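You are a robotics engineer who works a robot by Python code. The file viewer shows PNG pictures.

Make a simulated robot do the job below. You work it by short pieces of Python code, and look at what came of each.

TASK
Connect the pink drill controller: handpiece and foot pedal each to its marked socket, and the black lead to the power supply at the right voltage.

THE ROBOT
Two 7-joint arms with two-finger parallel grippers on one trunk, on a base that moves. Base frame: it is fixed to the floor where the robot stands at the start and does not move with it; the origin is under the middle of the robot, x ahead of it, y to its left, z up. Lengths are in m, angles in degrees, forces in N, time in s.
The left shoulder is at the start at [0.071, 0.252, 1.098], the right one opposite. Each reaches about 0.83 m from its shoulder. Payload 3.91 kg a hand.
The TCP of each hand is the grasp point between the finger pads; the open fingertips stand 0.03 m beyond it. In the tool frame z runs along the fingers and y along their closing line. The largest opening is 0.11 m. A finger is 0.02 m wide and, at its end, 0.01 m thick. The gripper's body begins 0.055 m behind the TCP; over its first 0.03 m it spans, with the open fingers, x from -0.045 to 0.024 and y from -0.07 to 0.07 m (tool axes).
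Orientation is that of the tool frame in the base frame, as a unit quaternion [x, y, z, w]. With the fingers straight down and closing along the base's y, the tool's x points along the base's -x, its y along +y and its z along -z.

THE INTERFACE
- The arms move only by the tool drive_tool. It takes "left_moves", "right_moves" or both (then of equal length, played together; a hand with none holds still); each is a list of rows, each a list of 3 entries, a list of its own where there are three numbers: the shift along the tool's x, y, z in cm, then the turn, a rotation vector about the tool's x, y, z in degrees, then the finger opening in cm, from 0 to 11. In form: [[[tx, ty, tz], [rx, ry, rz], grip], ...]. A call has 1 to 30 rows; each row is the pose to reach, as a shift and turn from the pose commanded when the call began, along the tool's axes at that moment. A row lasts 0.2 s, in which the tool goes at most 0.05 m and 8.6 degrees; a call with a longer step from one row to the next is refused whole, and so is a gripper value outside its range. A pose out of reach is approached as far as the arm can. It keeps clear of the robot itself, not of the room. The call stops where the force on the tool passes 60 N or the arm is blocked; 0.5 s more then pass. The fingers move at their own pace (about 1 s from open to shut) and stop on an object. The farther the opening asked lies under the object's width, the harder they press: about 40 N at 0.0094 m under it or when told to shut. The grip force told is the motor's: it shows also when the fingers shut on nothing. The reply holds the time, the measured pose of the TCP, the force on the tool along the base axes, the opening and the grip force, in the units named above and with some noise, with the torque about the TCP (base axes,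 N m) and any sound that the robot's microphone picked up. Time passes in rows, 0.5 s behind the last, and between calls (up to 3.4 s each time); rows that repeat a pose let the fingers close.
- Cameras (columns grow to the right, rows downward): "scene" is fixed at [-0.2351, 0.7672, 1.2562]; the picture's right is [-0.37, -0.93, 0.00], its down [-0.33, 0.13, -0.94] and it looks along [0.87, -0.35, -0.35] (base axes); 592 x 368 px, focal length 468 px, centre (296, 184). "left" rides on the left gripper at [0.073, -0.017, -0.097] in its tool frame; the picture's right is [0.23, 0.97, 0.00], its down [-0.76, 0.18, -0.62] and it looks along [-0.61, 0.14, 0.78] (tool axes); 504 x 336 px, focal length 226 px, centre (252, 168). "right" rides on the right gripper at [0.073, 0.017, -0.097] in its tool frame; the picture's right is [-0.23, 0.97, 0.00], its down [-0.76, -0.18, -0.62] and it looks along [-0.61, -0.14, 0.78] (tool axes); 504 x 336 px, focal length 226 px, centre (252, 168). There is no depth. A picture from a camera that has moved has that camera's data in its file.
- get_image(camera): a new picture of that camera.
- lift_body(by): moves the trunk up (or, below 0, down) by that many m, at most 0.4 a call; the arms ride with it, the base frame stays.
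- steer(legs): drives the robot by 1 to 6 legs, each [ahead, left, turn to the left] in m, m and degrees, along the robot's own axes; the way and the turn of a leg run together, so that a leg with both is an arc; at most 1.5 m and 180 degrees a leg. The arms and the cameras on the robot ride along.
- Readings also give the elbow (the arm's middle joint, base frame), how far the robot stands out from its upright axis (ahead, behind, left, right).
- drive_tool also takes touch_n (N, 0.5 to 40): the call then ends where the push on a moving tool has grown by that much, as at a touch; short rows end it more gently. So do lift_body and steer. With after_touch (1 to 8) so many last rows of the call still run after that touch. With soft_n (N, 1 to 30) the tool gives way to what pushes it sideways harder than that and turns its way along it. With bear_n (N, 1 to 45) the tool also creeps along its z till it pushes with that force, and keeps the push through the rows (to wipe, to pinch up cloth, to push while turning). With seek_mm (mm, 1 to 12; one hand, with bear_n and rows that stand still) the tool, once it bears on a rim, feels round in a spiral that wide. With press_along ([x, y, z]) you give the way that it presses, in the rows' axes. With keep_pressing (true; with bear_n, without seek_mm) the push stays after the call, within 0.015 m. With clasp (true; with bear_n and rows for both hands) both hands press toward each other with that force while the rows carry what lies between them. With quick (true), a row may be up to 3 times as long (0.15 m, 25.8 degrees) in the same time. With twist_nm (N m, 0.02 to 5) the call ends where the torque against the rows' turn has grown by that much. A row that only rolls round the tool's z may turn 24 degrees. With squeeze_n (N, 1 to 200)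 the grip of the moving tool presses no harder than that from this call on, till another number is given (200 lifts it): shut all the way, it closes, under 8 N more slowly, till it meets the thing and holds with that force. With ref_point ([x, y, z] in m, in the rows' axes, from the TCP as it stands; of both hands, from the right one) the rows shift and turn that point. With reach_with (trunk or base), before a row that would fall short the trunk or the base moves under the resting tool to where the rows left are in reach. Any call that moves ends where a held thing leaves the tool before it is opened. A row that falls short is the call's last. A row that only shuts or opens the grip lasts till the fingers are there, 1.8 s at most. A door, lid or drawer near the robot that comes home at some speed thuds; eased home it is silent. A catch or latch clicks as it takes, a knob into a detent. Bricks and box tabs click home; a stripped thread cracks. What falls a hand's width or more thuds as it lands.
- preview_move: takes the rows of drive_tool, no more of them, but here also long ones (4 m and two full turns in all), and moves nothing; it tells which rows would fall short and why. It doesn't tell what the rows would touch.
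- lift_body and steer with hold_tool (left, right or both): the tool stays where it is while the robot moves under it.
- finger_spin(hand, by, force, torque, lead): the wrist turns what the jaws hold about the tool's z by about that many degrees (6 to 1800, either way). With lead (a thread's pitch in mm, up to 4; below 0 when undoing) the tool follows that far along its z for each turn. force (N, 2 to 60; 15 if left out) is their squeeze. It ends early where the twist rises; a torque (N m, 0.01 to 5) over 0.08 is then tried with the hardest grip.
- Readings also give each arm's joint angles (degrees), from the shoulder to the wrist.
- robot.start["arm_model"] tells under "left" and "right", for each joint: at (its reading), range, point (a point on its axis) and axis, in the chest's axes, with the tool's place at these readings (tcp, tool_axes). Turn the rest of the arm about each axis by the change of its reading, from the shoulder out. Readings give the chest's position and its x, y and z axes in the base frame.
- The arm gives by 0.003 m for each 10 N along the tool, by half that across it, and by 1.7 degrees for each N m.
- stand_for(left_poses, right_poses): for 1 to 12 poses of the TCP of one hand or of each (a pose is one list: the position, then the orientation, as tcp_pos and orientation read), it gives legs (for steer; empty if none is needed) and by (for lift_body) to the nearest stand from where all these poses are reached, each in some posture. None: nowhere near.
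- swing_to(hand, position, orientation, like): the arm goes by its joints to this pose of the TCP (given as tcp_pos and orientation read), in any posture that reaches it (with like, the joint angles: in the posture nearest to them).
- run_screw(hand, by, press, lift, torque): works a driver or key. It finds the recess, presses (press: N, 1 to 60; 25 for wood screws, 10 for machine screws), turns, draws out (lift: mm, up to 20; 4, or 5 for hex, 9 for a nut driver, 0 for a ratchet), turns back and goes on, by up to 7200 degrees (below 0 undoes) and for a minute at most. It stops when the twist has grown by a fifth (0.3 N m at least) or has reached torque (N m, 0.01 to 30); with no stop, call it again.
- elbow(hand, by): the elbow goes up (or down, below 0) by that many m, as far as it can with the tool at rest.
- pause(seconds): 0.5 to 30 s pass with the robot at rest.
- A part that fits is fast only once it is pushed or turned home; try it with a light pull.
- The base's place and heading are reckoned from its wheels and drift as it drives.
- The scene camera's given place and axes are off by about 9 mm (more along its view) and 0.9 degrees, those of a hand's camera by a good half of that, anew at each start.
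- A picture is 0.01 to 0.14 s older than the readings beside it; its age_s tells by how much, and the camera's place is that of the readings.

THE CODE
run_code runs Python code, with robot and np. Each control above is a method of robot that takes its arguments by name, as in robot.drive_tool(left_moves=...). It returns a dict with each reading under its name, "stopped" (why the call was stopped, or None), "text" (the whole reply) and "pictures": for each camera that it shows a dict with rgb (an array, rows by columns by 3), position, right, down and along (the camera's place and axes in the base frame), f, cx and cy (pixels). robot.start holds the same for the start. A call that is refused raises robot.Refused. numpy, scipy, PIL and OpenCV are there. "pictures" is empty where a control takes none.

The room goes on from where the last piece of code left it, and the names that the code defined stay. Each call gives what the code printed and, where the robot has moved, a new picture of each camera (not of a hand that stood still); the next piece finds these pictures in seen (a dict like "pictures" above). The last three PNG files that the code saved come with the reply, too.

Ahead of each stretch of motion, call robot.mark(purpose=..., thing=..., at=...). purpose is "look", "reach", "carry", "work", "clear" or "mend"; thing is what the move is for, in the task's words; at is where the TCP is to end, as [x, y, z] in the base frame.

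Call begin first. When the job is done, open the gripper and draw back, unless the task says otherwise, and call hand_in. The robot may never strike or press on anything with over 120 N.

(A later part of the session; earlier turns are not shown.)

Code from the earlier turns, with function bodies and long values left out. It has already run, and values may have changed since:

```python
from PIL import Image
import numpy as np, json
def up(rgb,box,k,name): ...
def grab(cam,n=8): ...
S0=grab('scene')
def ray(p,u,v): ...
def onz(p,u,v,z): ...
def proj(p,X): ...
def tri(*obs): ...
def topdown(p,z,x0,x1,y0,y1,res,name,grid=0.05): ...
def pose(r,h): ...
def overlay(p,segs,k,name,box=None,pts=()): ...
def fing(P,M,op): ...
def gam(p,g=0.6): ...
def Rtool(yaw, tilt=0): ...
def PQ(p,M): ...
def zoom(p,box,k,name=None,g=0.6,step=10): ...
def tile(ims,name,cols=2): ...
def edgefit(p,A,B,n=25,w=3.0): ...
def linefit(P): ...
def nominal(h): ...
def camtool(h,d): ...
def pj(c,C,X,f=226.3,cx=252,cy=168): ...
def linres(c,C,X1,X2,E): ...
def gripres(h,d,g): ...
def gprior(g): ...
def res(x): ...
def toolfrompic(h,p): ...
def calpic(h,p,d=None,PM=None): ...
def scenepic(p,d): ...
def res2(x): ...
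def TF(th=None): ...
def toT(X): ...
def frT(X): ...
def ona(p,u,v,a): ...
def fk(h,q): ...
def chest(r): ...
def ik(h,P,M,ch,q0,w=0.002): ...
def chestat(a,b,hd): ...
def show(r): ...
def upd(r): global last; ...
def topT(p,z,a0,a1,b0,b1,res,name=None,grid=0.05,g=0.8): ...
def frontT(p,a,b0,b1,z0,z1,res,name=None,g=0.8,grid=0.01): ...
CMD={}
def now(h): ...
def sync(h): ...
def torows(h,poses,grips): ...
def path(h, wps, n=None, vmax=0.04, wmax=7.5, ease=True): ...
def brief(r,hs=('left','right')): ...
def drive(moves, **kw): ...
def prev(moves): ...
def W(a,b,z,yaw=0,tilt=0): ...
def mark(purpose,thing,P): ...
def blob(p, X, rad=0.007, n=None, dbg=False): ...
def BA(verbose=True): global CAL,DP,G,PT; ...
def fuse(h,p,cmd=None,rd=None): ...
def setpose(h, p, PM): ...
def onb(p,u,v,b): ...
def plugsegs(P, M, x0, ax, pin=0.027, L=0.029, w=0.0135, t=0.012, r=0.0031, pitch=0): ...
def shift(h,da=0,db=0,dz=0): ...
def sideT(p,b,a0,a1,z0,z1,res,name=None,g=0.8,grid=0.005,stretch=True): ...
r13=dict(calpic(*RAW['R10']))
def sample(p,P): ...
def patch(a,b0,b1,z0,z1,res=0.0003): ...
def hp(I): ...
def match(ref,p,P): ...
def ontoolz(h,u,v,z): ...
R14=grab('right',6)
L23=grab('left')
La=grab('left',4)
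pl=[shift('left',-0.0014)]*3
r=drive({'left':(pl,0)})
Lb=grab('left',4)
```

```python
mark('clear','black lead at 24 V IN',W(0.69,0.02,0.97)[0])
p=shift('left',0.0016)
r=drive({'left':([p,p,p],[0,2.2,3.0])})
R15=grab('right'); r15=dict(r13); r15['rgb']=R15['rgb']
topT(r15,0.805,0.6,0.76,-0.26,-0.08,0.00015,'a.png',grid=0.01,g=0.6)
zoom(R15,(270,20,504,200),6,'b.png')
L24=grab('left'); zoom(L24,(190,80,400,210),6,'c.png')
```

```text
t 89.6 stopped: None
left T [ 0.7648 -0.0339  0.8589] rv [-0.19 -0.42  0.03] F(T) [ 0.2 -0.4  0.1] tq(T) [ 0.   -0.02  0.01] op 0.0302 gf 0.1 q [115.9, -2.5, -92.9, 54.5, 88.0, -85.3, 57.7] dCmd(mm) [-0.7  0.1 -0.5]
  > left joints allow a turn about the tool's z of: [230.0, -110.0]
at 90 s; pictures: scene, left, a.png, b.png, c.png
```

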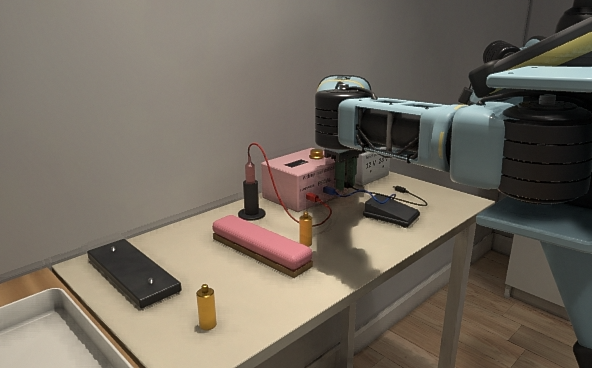

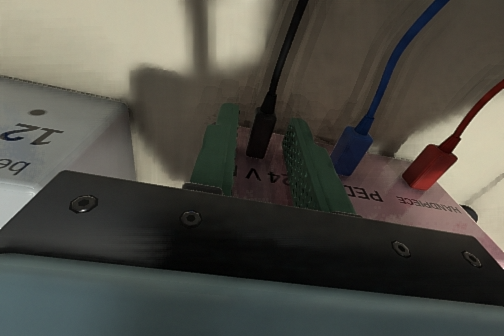

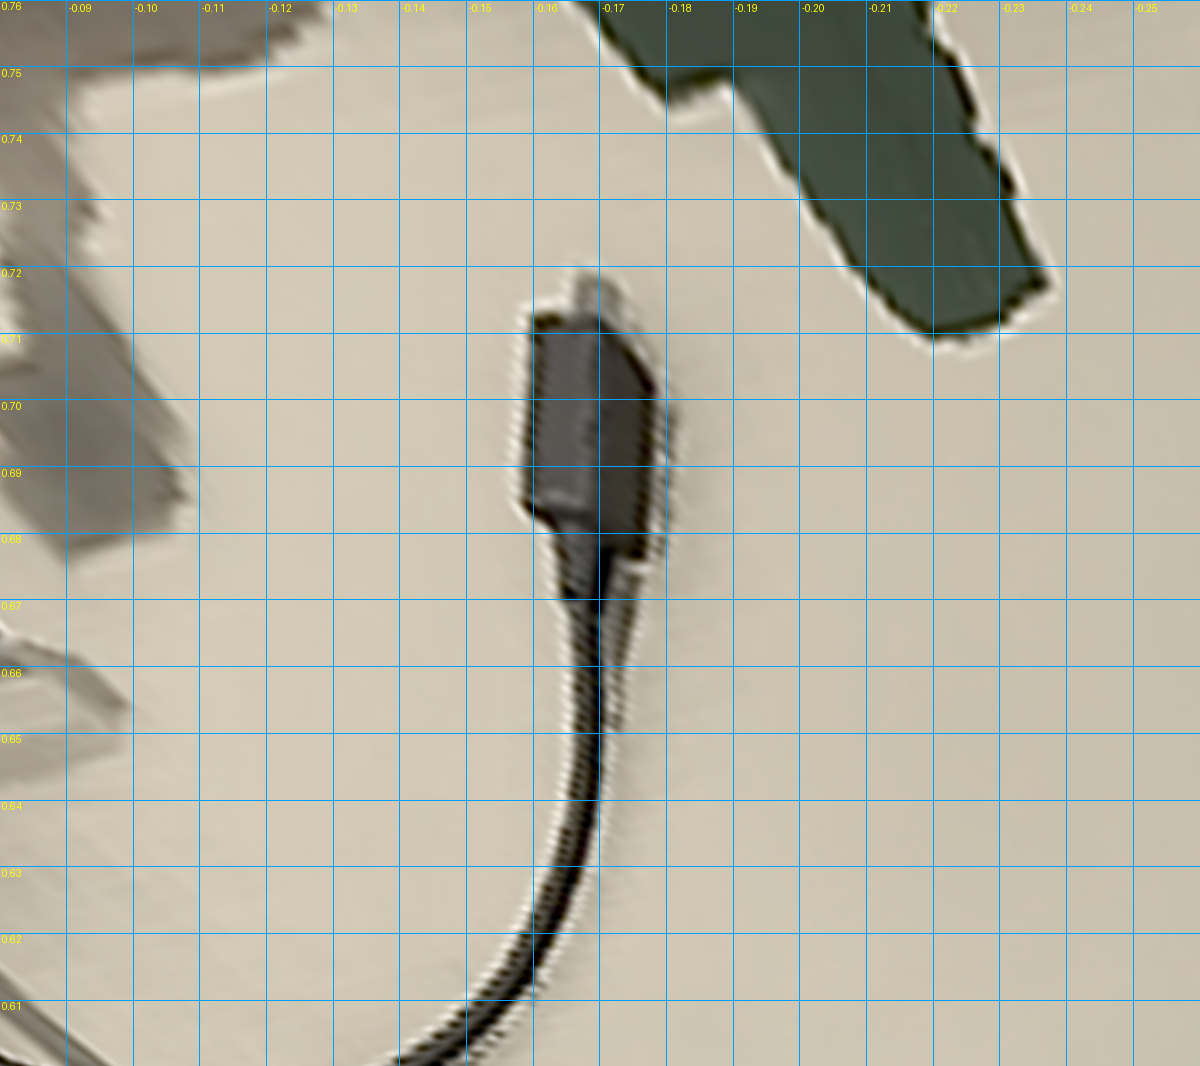

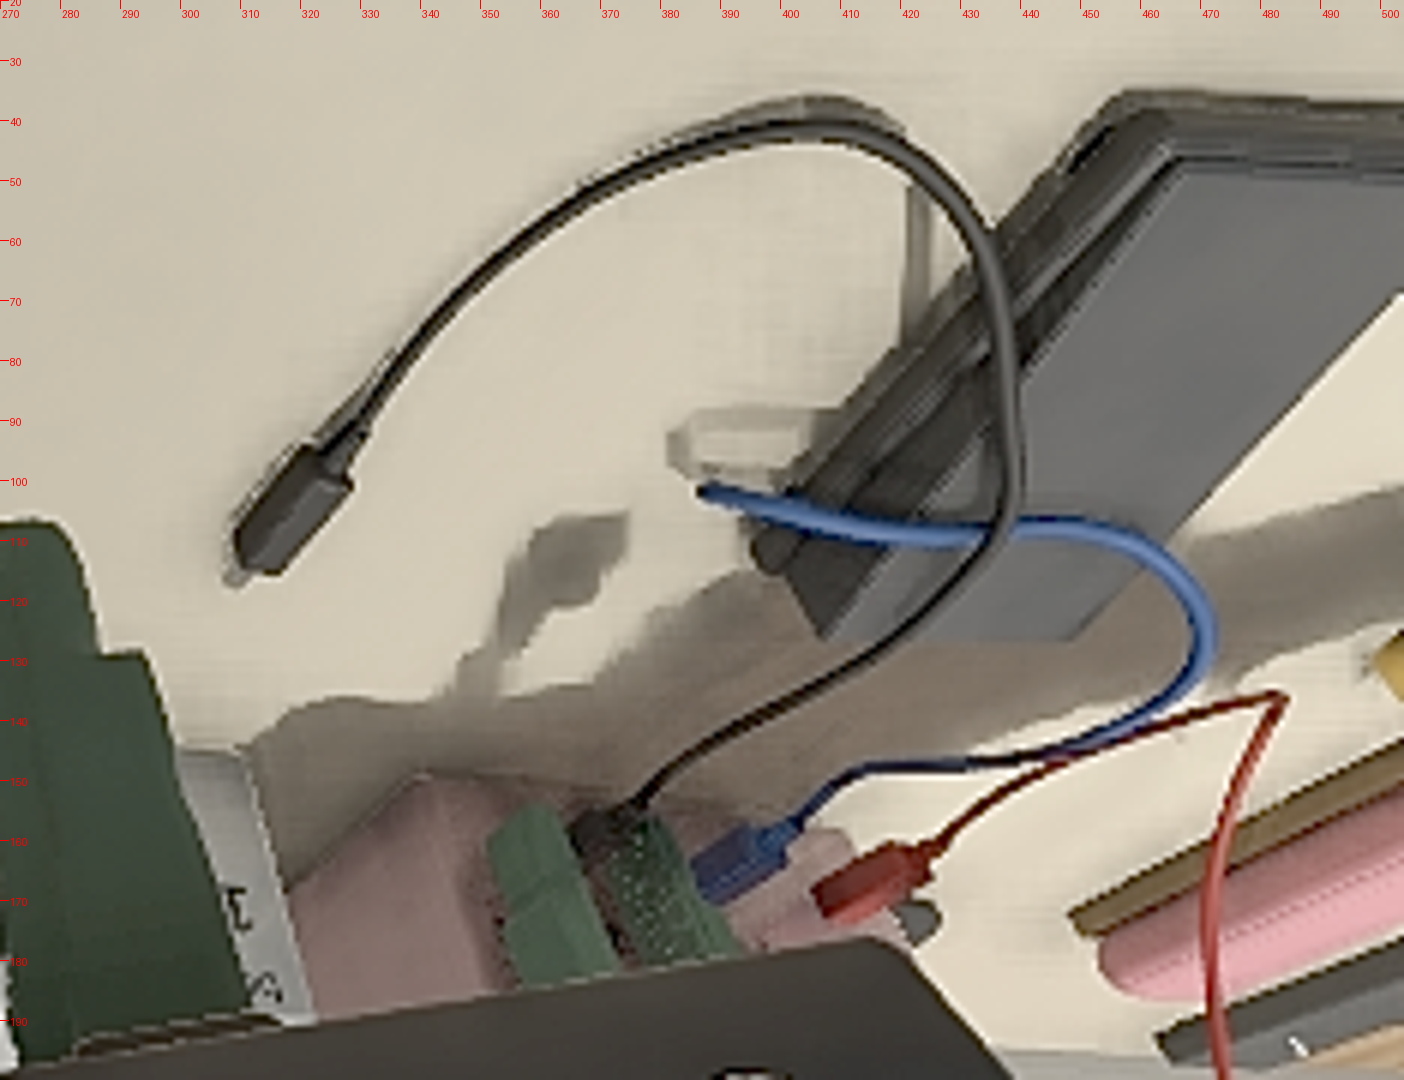

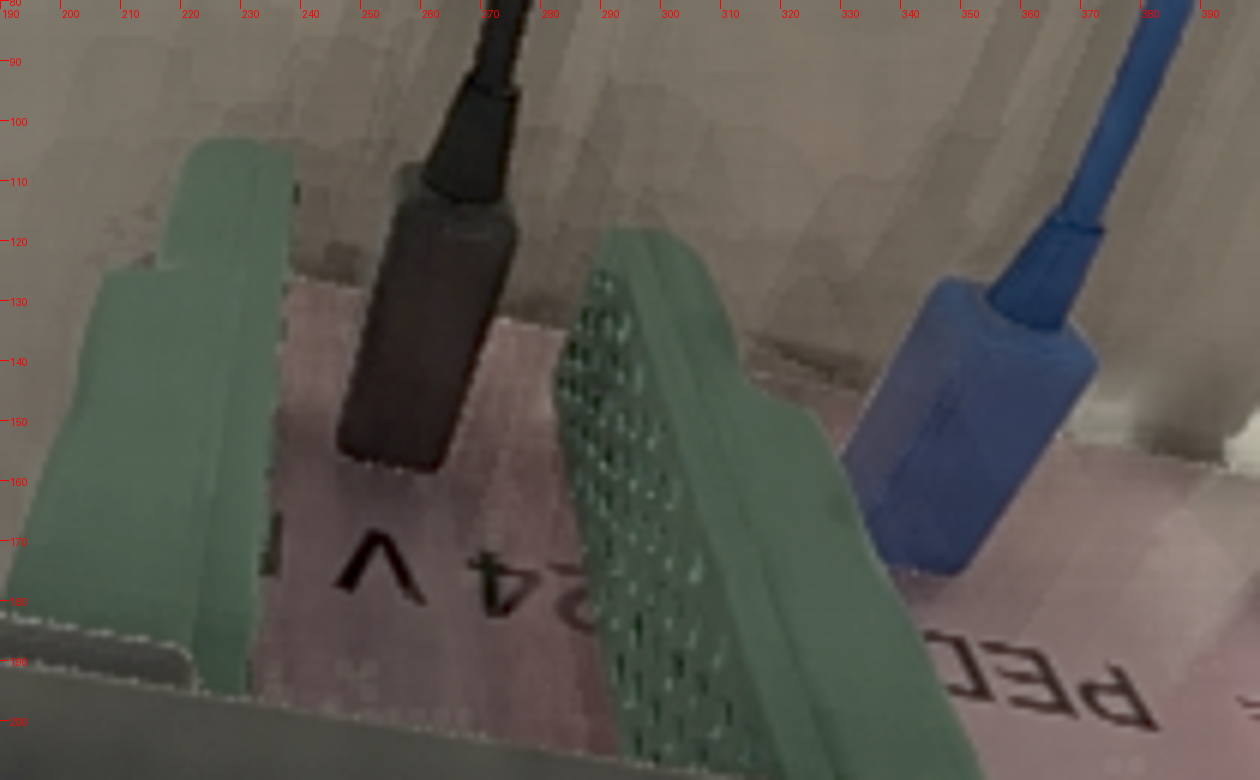

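```python
wl=[W(0.757,-0.034,0.905,0,0),W(0.725,-0.01,0.955,-28,6),W(0.695,0.03,0.97,-80,20)]
pl=path('left',wl); n=len(pl)
wr=[W(0.675,-0.20,0.925,5,5),W(0.6915,-0.1685,0.875,-2,0)]
d=3
pr=[CMD['right']]*d+path('right',wr,n=n-d)
gl=[3.0]*4+list(np.linspace(3.0,5,n-4)); gr=list(np.linspace(3.2,3.6,n))
t=prev({'left':(pl,gl),'right':(pr,gr)}); print(n,t); assert 'every row' in t
mark('reach','black lead, second plug',W(0.6915,-0.1685,0.831)[0])
r=drive({'left':(pl,gl),'right':(pr,gr)}); print(toT(r['left_tcp_pos']),toT(r['right_tcp_pos']))
R16=grab('right'); r16=calpic('right',R16,PM=CMD['right'])
topT(r16,0.806,0.65,0.74,-0.22,-0.12,0.0001,'a.png',grid=0.01,g=0.5)
L25=grab('left'); zoom(L25,(190,100,350,220),7,'b.png')
```

```text
17 every row is in reach
t 93.3 stopped: None
left T [0.6946 0.03   0.9696] rv [ 13.87 -16.82  79.24] F(T) [ 0.2 -0.3  0.6] tq(T) [ 0.02  0.01 -0.01] op 0.0501 gf 0.0 q [118.8, 25.9, -80.5, 96.9, 93.1, -79.2, -8.6] dCmd(mm) [-0.4  0.  -0.4]
right T [ 0.6916 -0.1673  0.8771] rv [-0.36  0.32  2.08] F(T) [-0.1 -1.1 -0.1] tq(T) [-0.   -0.03 -0.01] op 0.0353 gf 0.0 q [108.4, 36.3, -80.4, 99.3, -98.1, 94.0, -116.2] dCmd(mm) [0.1 1.2 2.1]
  > left joints allow a turn about the tool's z of: [160.0, -180.0]
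  > right joints allow a turn about the tool's z of: [290.0, -50.0]
[0.6951 0.0292 0.9697] [ 0.6921 -0.1667  0.876 ]
at 93 s; pictures: scene, right, left, a.png, b.png
```

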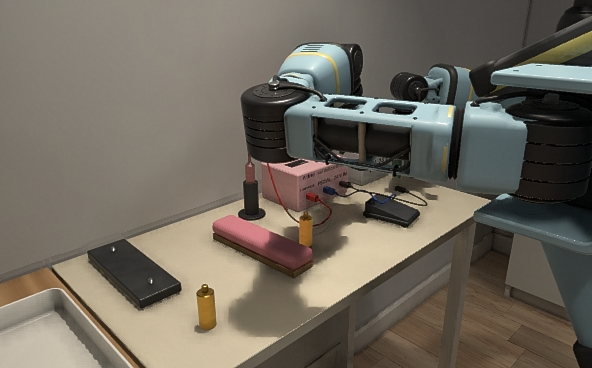

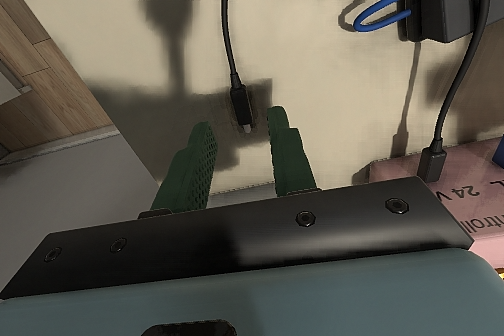

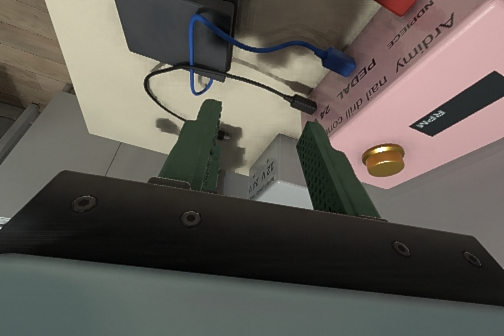

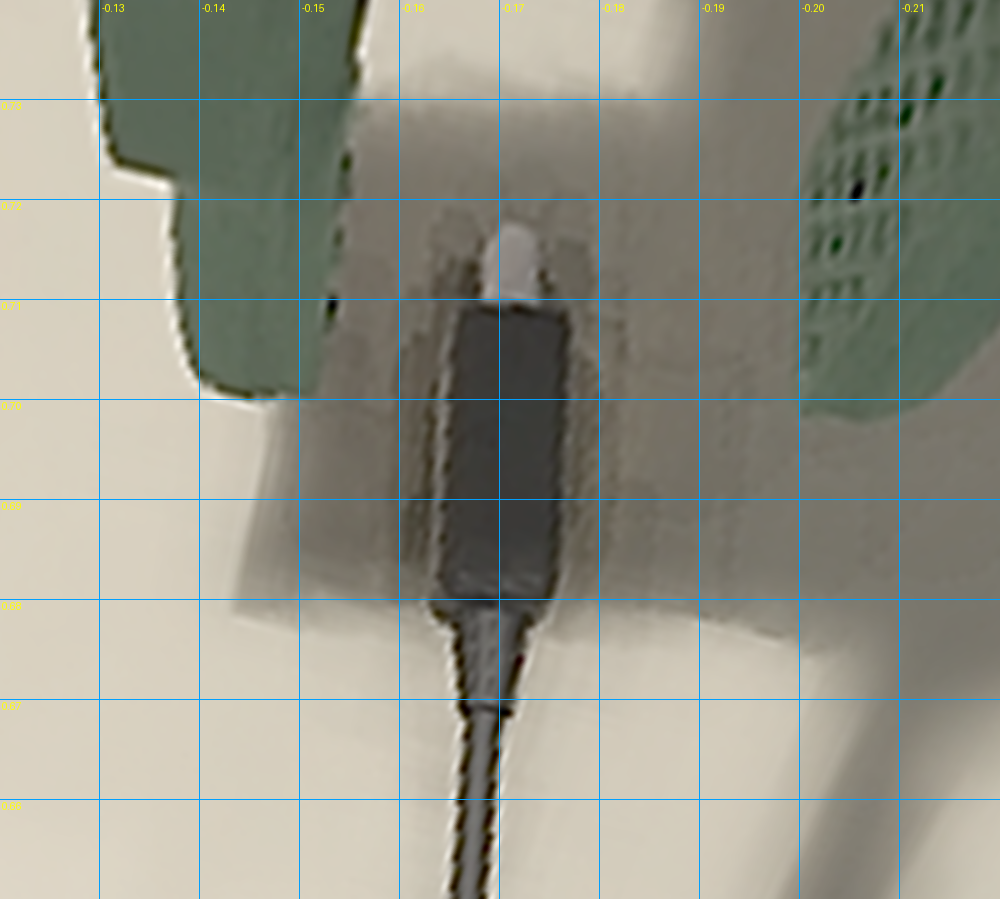

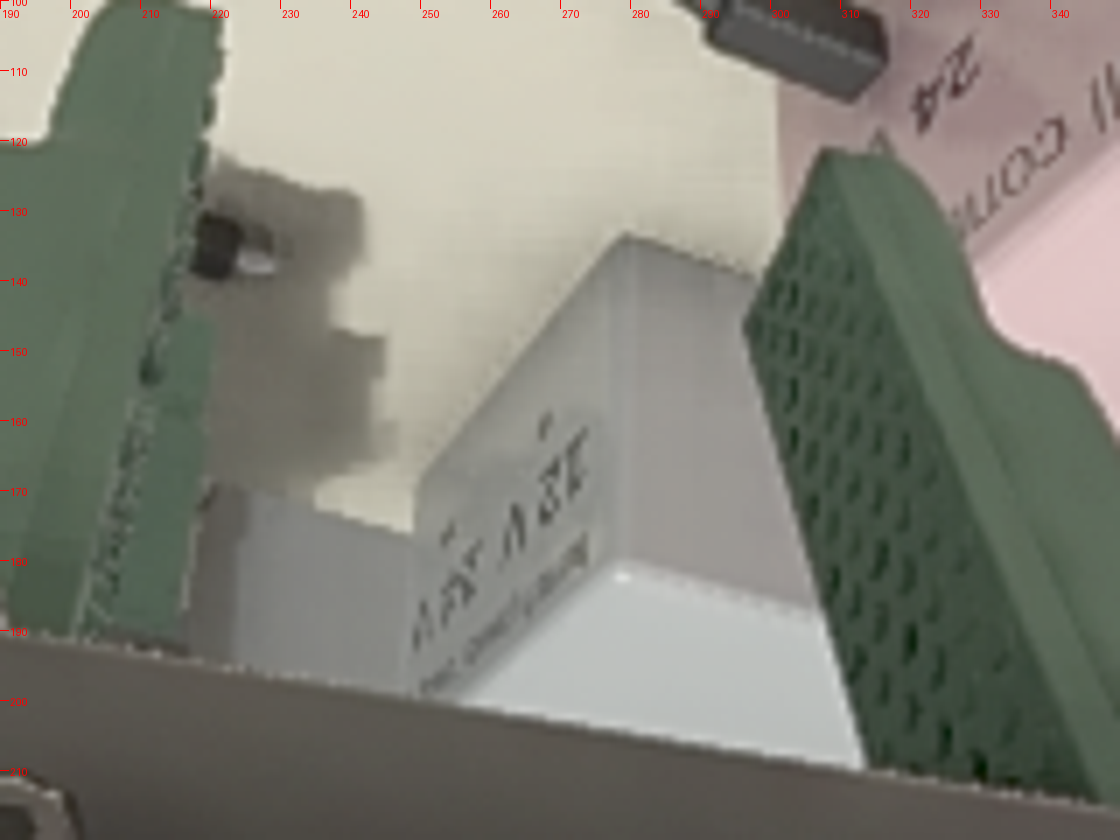

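```python
zs=list(np.linspace(0.870,0.834,8))+list(np.arange(0.833,0.8245,-0.001))
pr=[W(0.6917,-0.1685-0.0011*min(1,(i+1)/4),z,-2-1.3*min(1,(i+1)/4)) for i,z in enumerate(zs)]
r=drive({'right':(pr,3.6)},touch_n=2.5); print(toT(r['right_tcp_pos']))
assert r['stopped'] and abs(r['right_tcp_pos'][2]-0.8305)<0.002
R17=grab('right'); rp=fuse('right',R17,None,r); print(toT(rp[0]))
CMD['right']=W(0.6917,-0.1686,0.8304,-3.3)
P,M=W(0.6917,-0.1686,0.8311,-3.3)
r=drive({'right':([(P,M)]*3,[2.0,0,0])},squeeze_n=45); print(toT(r['right_tcp_pos']))
R18=grab('right')
ims=[overlay(gam(calpic('right',x,PM=CMD['right']),0.45),plugsegs(*CMD['right'],-0.0155,0.0255,pin=0.0095,w=0.011,t=0.010,r=0.00275),8,'tmp.jpg',(200,80,280,180)) for x in(R17,R18)]
tile(ims,'a.png')
```

```text
t 96.8 stopped: stopped in row 15 (right hand): the force on the tool changed by as much as was asked; the commanded pose now lies on the row's line, as far along as the tool got
right T [ 0.6924 -0.1671  0.8303] rv [-0.34  0.3   3.6 ] F(T) [-0.8 -0.   0. ] tq(T) [-0.03 -0.01  0.  ] op 0.0353 gf 0.1 q [105.8, 36.4, -83.9, 98.2, -101.2, 89.1, -115.4] dCmd(mm) [0. 0. 0.]
  > right joints allow a turn about the tool's z of: [300.0, -50.0]
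  > stopped in row 15 (right hand): the force on the tool changed by as much as was asked; the commanded pose now lies on the row's line, as far along as the tool got
[ 0.6925 -0.1685  0.8296]
[ 0.6925 -0.1678  0.83  ]
t 97.8 stopped: None
right T [ 0.6924 -0.1672  0.8302] rv [-0.32  0.31  3.62] F(T) [-0.4 -0.4 -0.8] tq(T) [-0.03  0.02  0.03] op 0.0112 gf 40.2 q [105.8, 36.4, -83.9, 98.2, -101.2, 89.1, -115.4] dCmd(mm) [ 0.7  1.4 -0.9]
  > right joints allow a turn about the tool's z of: [300.0, -50.0]
[ 0.6924 -0.1687  0.8295]
at 98 s; pictures: scene, right, a.png
```

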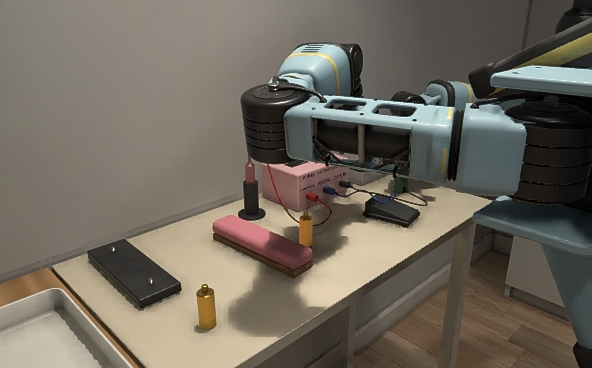

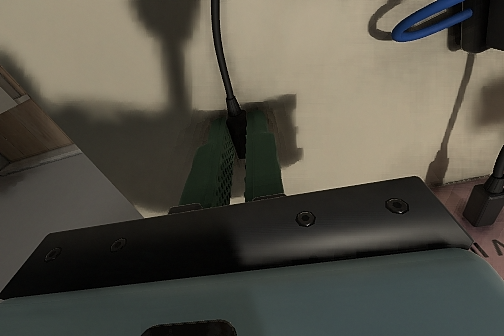

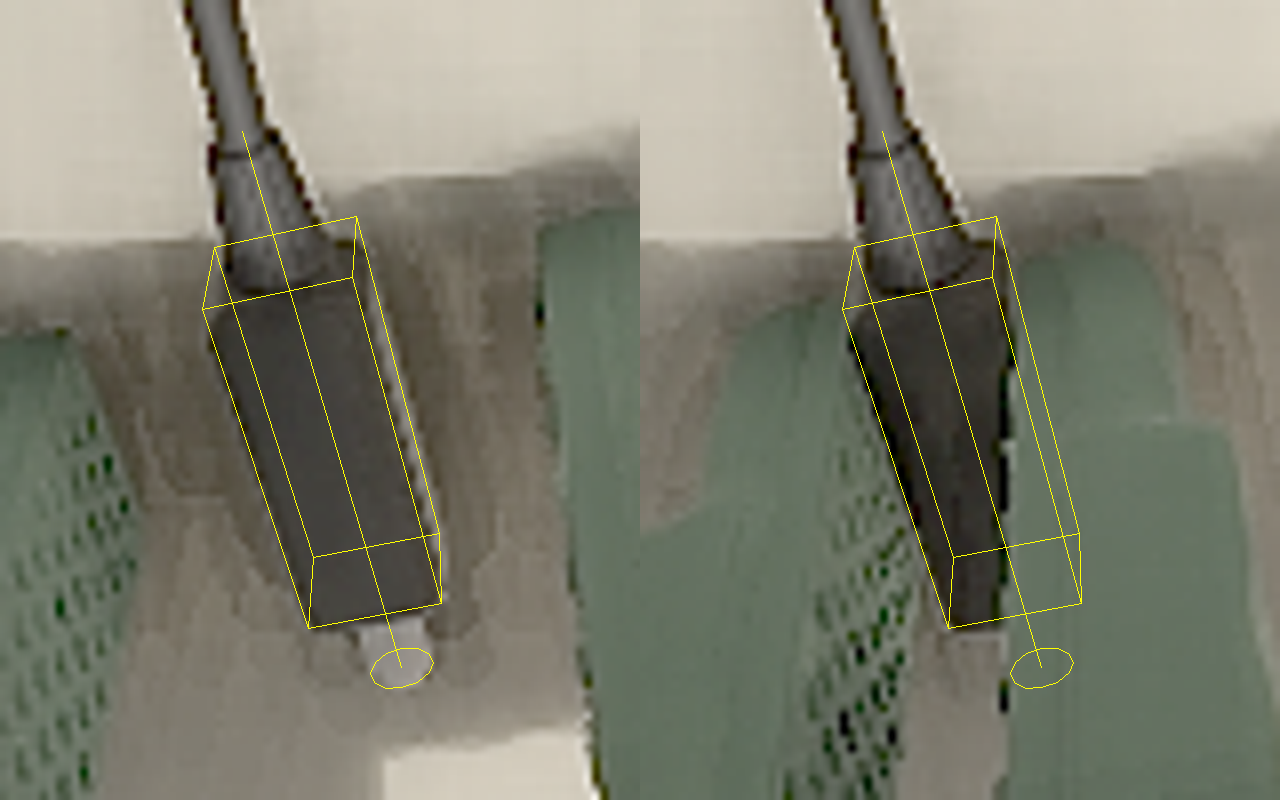

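```python
wr=[W(0.698,-0.174,0.853,-3),W(0.735,-0.208,0.862,-0.5),W(0.7525,-0.2137,0.8595,0)]
pr=path('right',wr,vmax=0.016); t=prev({'right':(pr,0)}); print(len(pr),t); assert 'every row' in t
mark('carry','black lead to the supply 24 V socket',wr[-1][0])
r=drive({'right':(pr,0)}); print(toT(r['right_tcp_pos']))
R19=grab('right'); r19=calpic('right',R19,PM=fuse('right',R19,CMD['right'],r)); print(toT(r19['P']))
print(blob(r19,PT['v12'],0.007)[1],toT(PT['v12']))
L26=grab('left',16); l25=calpic('left',L25,PM=fuse('left',L25,CMD['left'],r)); l26=dict(l25); l26['rgb']=L26['rgb']
sk=blob(l25,PT['v24'],0.007); print(sk,blob(l25,PT['v12'],0.007))
frontT(r19,0.7835,-0.26,-0.11,0.79,0.89,0.00012,'a.png')
overlay(gam(l26),fing(r19['P'],r19['M'],0.011)[:8]+plugsegs(r19['P'],r19['M'],-0.0158,0.025,pin=0.0095,w=0.011,t=0.010,r=0.00275)[-13:],18,'b.png',(222,152,277,197),[PT['v24'],PT['v12']])
```

```text
9 every row is in reach
t 99.9 stopped: None
right T [ 0.7526 -0.2134  0.8598] rv [-0.22  0.16  0.25] F(T) [ 0.3  0.3 -0.6] tq(T) [-0.03 -0.01 -0.01] op 0.0112 gf 39.5 q [109.4, 35.7, -81.9, 84.2, -98.4, 90.9, -132.3] dCmd(mm) [0.1 0.3 0.3]
  > right joints allow a turn about the tool's z of: [310.0, -40.0]
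[ 0.7534 -0.2144  0.8589]
[ 0.7528 -0.2138  0.8594]
[ 0.7833 -0.1583  0.8349] [ 0.7833 -0.1579  0.8343]
(array([253.9719, 176.5428]), array([ 0.7836, -0.2145,  0.8345]), np.float64(0.0069237226951852)) (array([267.8014, 160.9678]), array([ 0.7833, -0.1575,  0.8344]), np.float64(0.006111813785452332))
at 100 s; pictures: scene, right, a.png, b.png
```

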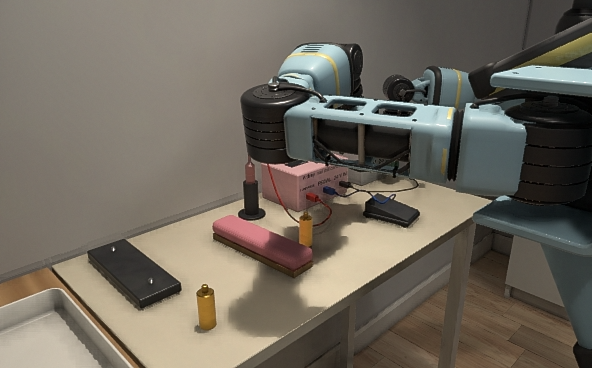

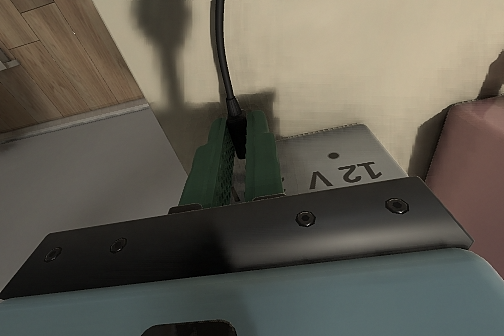

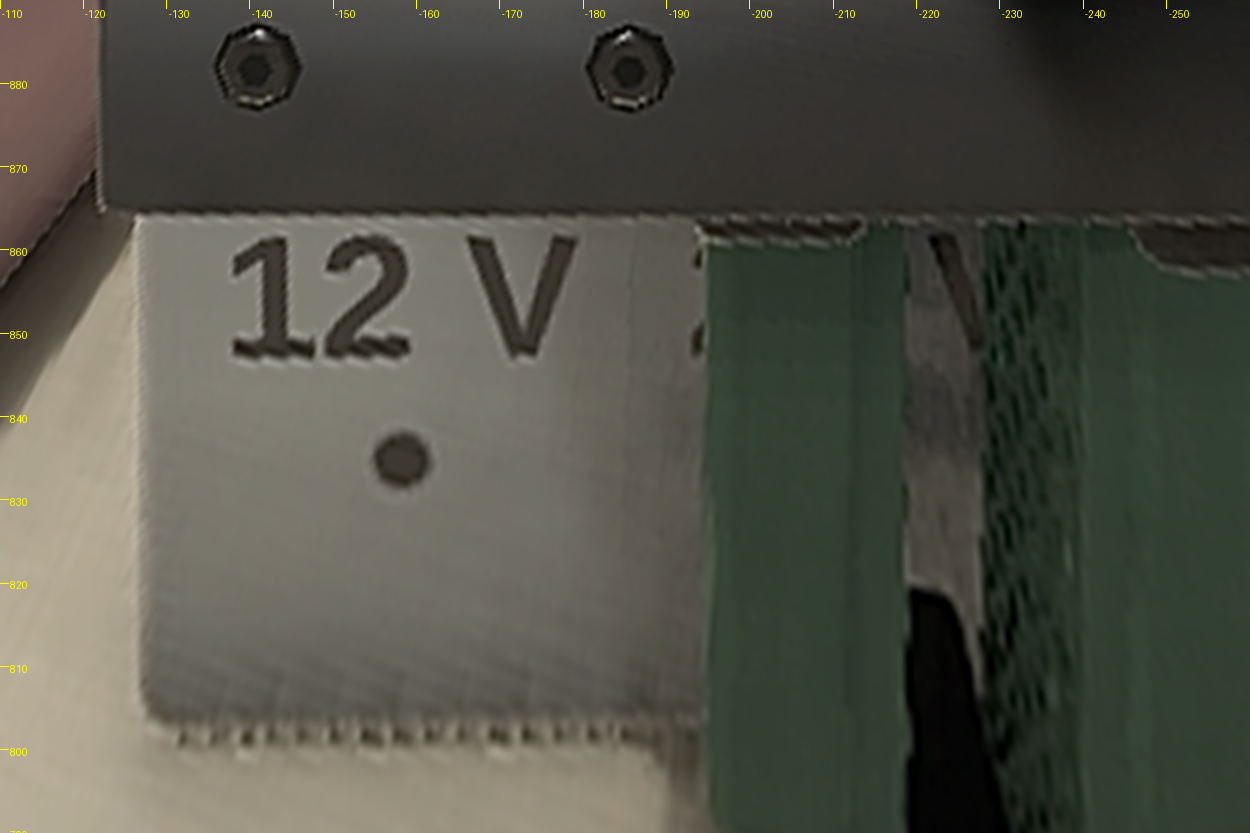

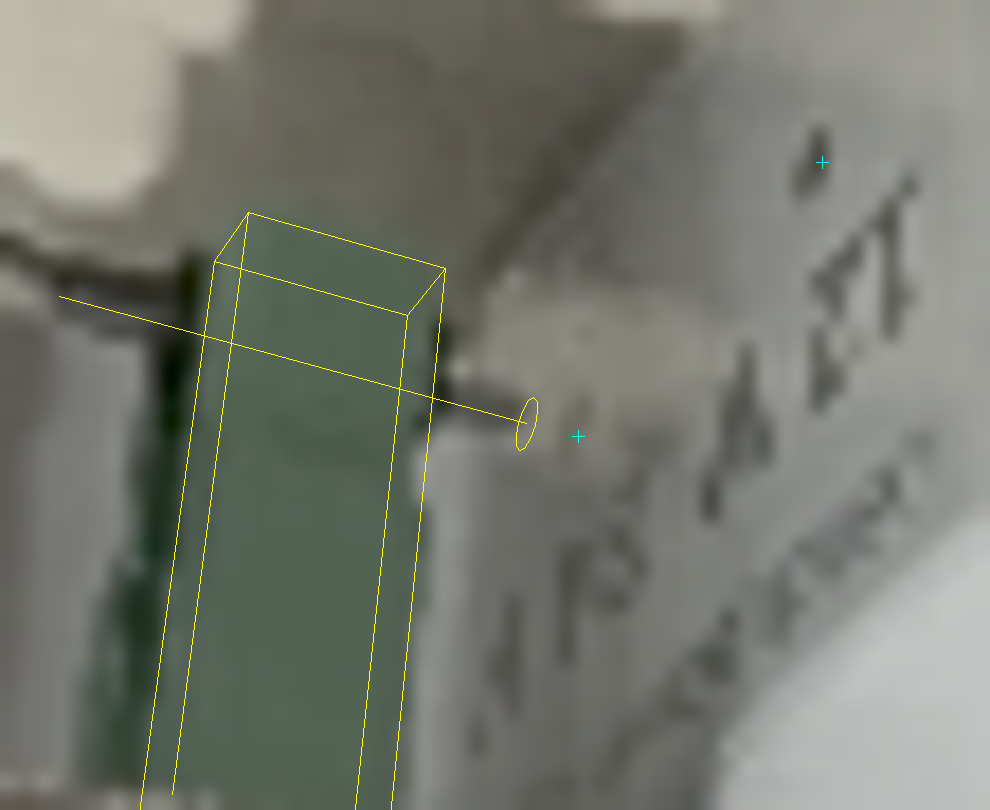

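```python
b,z=-0.2140,0.8602
pr=[W(a,b,z) for a in [0.754,0.7555,0.757,0.7585,0.760,0.7612]]
mark('work','black lead into the supply 24 V socket',W(0.7675,b,z)[0])
r=drive({'right':(pr,0)},touch_n=6); print(toT(r['right_tcp_pos']))
Rr=grab('right',4); Pf=toT(fuse('right',Rr,None,r)[0]); print(Pf)
L27=grab('left',8); l27=dict(l25); l27['rgb']=L27['rgb']
overlay(gam(l27),[],18,'b.png',(222,152,277,197),[PT['v24'],PT['v12']])
if Pf[0]>0.7597:
    CMD['right']=W(CMD['right'][0]@TF()[:,0],b,z)
    pr=[W(a,b,z) for a in np.arange(0.7626,0.7730,0.0014)]
    r=drive({'right':(pr,0)},touch_n=22); print(toT(r['right_tcp_pos']))
    L28=grab('left',8); l28=dict(l25); l28['rgb']=L28['rgb']
    overlay(gam(l28),[],18,'a.png',(222,152,277,197),[PT['v24'],PT['v12']])
```

```text
t 101.3 stopped: None
right T [ 0.7608 -0.2133  0.8605] rv [-0.23  0.39  0.08] F(T) [-3.6  1.6  0.5] tq(T) [0.   0.05 0.02] op 0.0112 gf 39.7 q [109.6, 34.7, -81.9, 81.8, -98.2, 91.0, -133.8] dCmd(mm) [-0.4  0.7  0.3]
  > right joints allow a turn about the tool's z of: [310.0, -30.0]
[ 0.7604 -0.2146  0.8605]
[ 0.7606 -0.2139  0.8605]
t 103.2 stopped: None
right T [ 0.7668 -0.2136  0.8606] rv [-0.01  1.08 -0.  ] F(T) [-14.2  -0.8   1.9] tq(T) [-0.04  0.3   0.02] op 0.0112 gf 39.9 q [109.9, 33.1, -81.9, 78.5, -97.9, 91.5, -135.6] dCmd(mm) [-5.6  0.4  0.4]
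  > right joints allow a turn about the tool's z of: [310.0, -30.0]
  > heard: snap
[ 0.7685 -0.2134  0.8607]
at 103 s; pictures: scene, right, b.png, a.png
```

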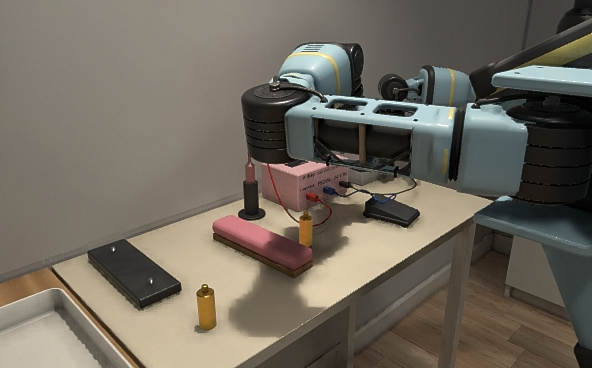

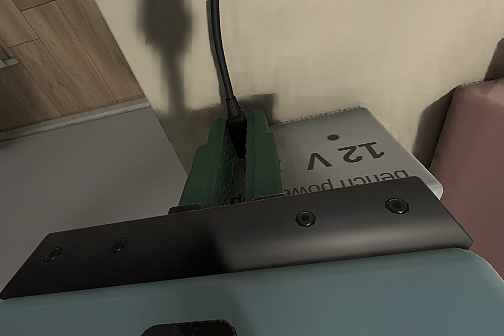

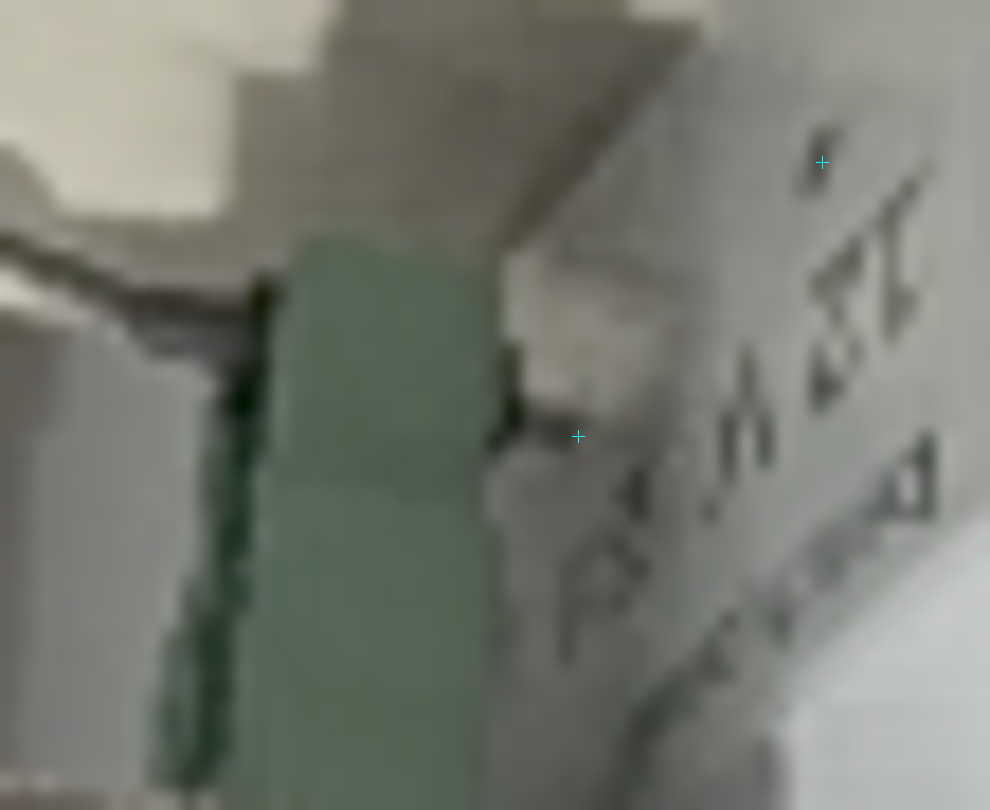

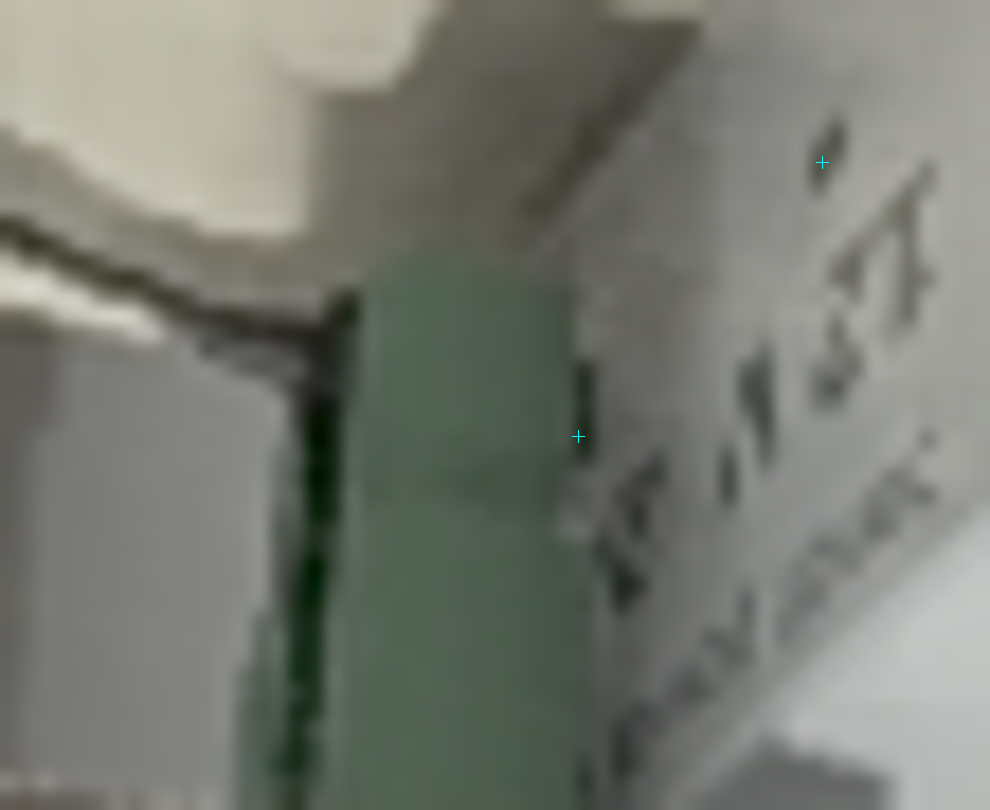

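```python
mark('work','black lead at the supply 24 V socket, light pull check',W(0.767,b,z)[0])
pr=[shift('right',-x) for x in(0.0025,0.005,0.0066,0.0074,0.0074,0.0074)]
r=drive({'right':(pr,0)}); print(toT(r['right_tcp_pos']))
L28=grab('left',8); l28=dict(l25); l28['rgb']=L28['rgb']
overlay(gam(l28),[],18,'a.png',(222,152,277,197),[PT['v24'],PT['v12']])
```

```text
t 104.5 stopped: None
right T [ 0.7656 -0.2132  0.8603] rv [-0.11 -0.13  0.13] F(T) [2.7 1.1 1.2] tq(T) [ 0.02 -0.11  0.05] op 0.0112 gf 40.1 q [109.7, 34.0, -81.8, 80.4, -98.7, 90.7, -134.5] dCmd(mm) [0.6 0.8 0.1]
  > right joints allow a turn about the tool's z of: [310.0, -30.0]
[ 0.7679 -0.2134  0.8603]
at 105 s; pictures: scene, a.png
```

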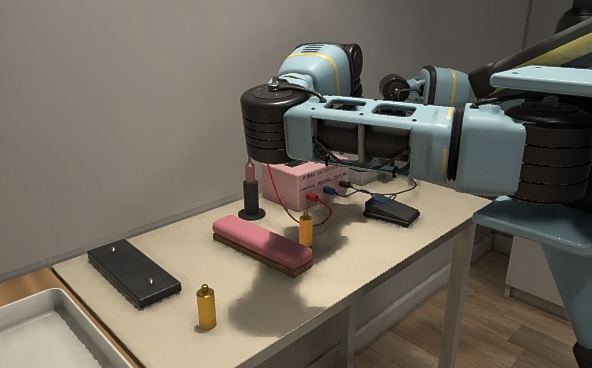

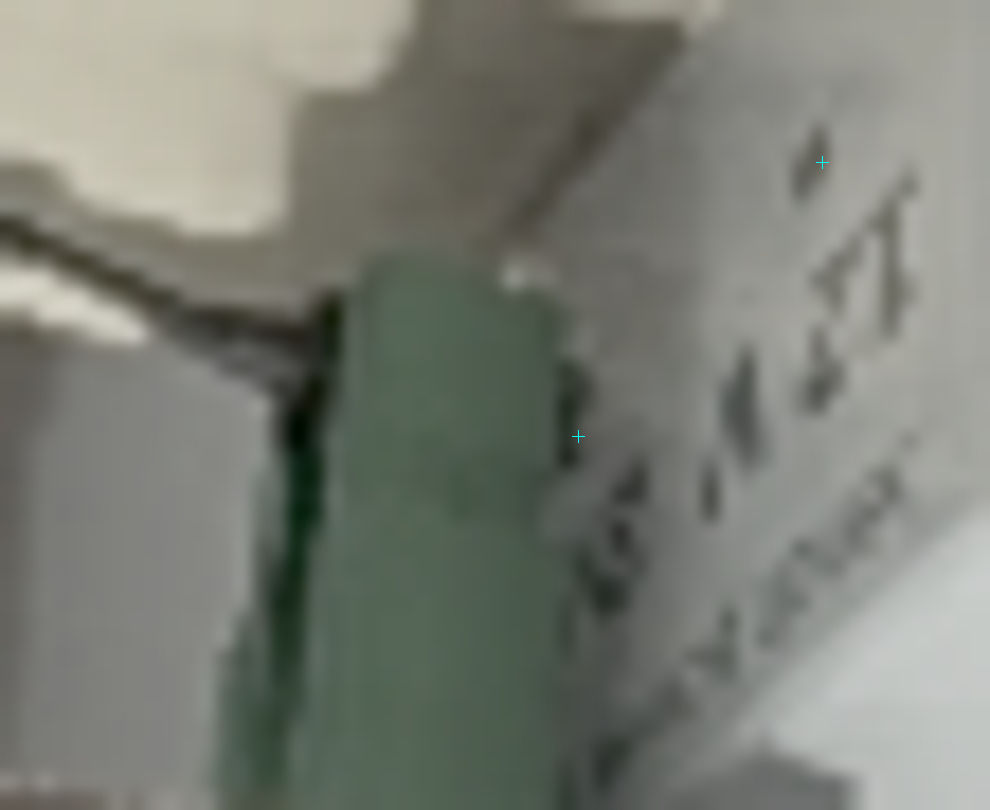

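```python
end=W(0.62,-0.19,1.0,5,12)
mark('clear','black lead; hands clear of the connected controller',end[0])
p=shift('right',0.0012)
r=drive({'right':([p,p,p],[0,2.2,3.2])})
pr=path('right',[W(0.758,-0.214,0.905,0,0),W(0.71,-0.205,0.965,2,5),end],vmax=0.03); n=len(pr)
pl=path('left',[W(0.60,0.17,1.04,-40,15)],n=n)
gr=[3.2]*4+list(np.linspace(3.2,8,n-4)); gl=list(np.linspace(5,8,n))
t=prev({'left':(pl,gl),'right':(pr,gr)}); print(n,t); assert 'every row' in t
r=drive({'left':(pl,gl),'right':(pr,gr)})
Rf=grab('right');Lf=grab('left');Sf=grab('scene')
def rot(im): return im.rotate(180)
tile([Image.fromarray(gam(x,0.8)['rgb']).crop((60,0,504,220)).resize((1554,770),Image.BICUBIC).rotate(180) for x in(Rf,Lf)],'a.png',1)
tile([Image.fromarray(x['rgb']).crop((70,120,500,368)).resize((1290,744),Image.BICUBIC) for x in(S0,Sf)],'b.png',1)
```

```text
t 105.6 stopped: None
right T [ 0.7655 -0.2143  0.8595] rv [-0.6   0.29  0.09] F(T) [0.3 1.  0.3] tq(T) [ 0.01 -0.   -0.01] op 0.0321 gf 0.1 q [109.5, 34.1, -81.7, 80.1, -98.3, 90.6, -134.9] dCmd(mm) [-0.7 -0.3 -0.7]
  > right joints allow a turn about the tool's z of: [310.0, -30.0]
11 every row is in reach
t 108.2 stopped: None
left T [0.5991 0.1699 1.0395] rv [  5.35 -14.72  39.46] F(T) [-0.   0.7  0.3] tq(T) [ 0.03 -0.02  0.  ] op 0.0803 gf 0.0 q [129.7, 50.0, -76.6, 126.4, 98.2, -90.8, 38.7] dCmd(mm) [-0.9 -0.1 -0.5]
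right T [ 0.6187 -0.1901  1.0013] rv [ -0.76 -11.97  -4.5 ] F(T) [0.5 0.7 0. ] tq(T) [-0.04 -0.01  0.  ] op 0.0802 gf 0.0 q [120.1, 47.8, -73.3, 123.9, -91.7, 99.7, -109.9] dCmd(mm) [-1.3 -0.1  1.3]
  > left joints allow a turn about the tool's z of: [210.0, -130.0]
  > right joints allow a turn about the tool's z of: [280.0, -60.0]
at 108 s; pictures: scene, right, left, a.png, b.png
```

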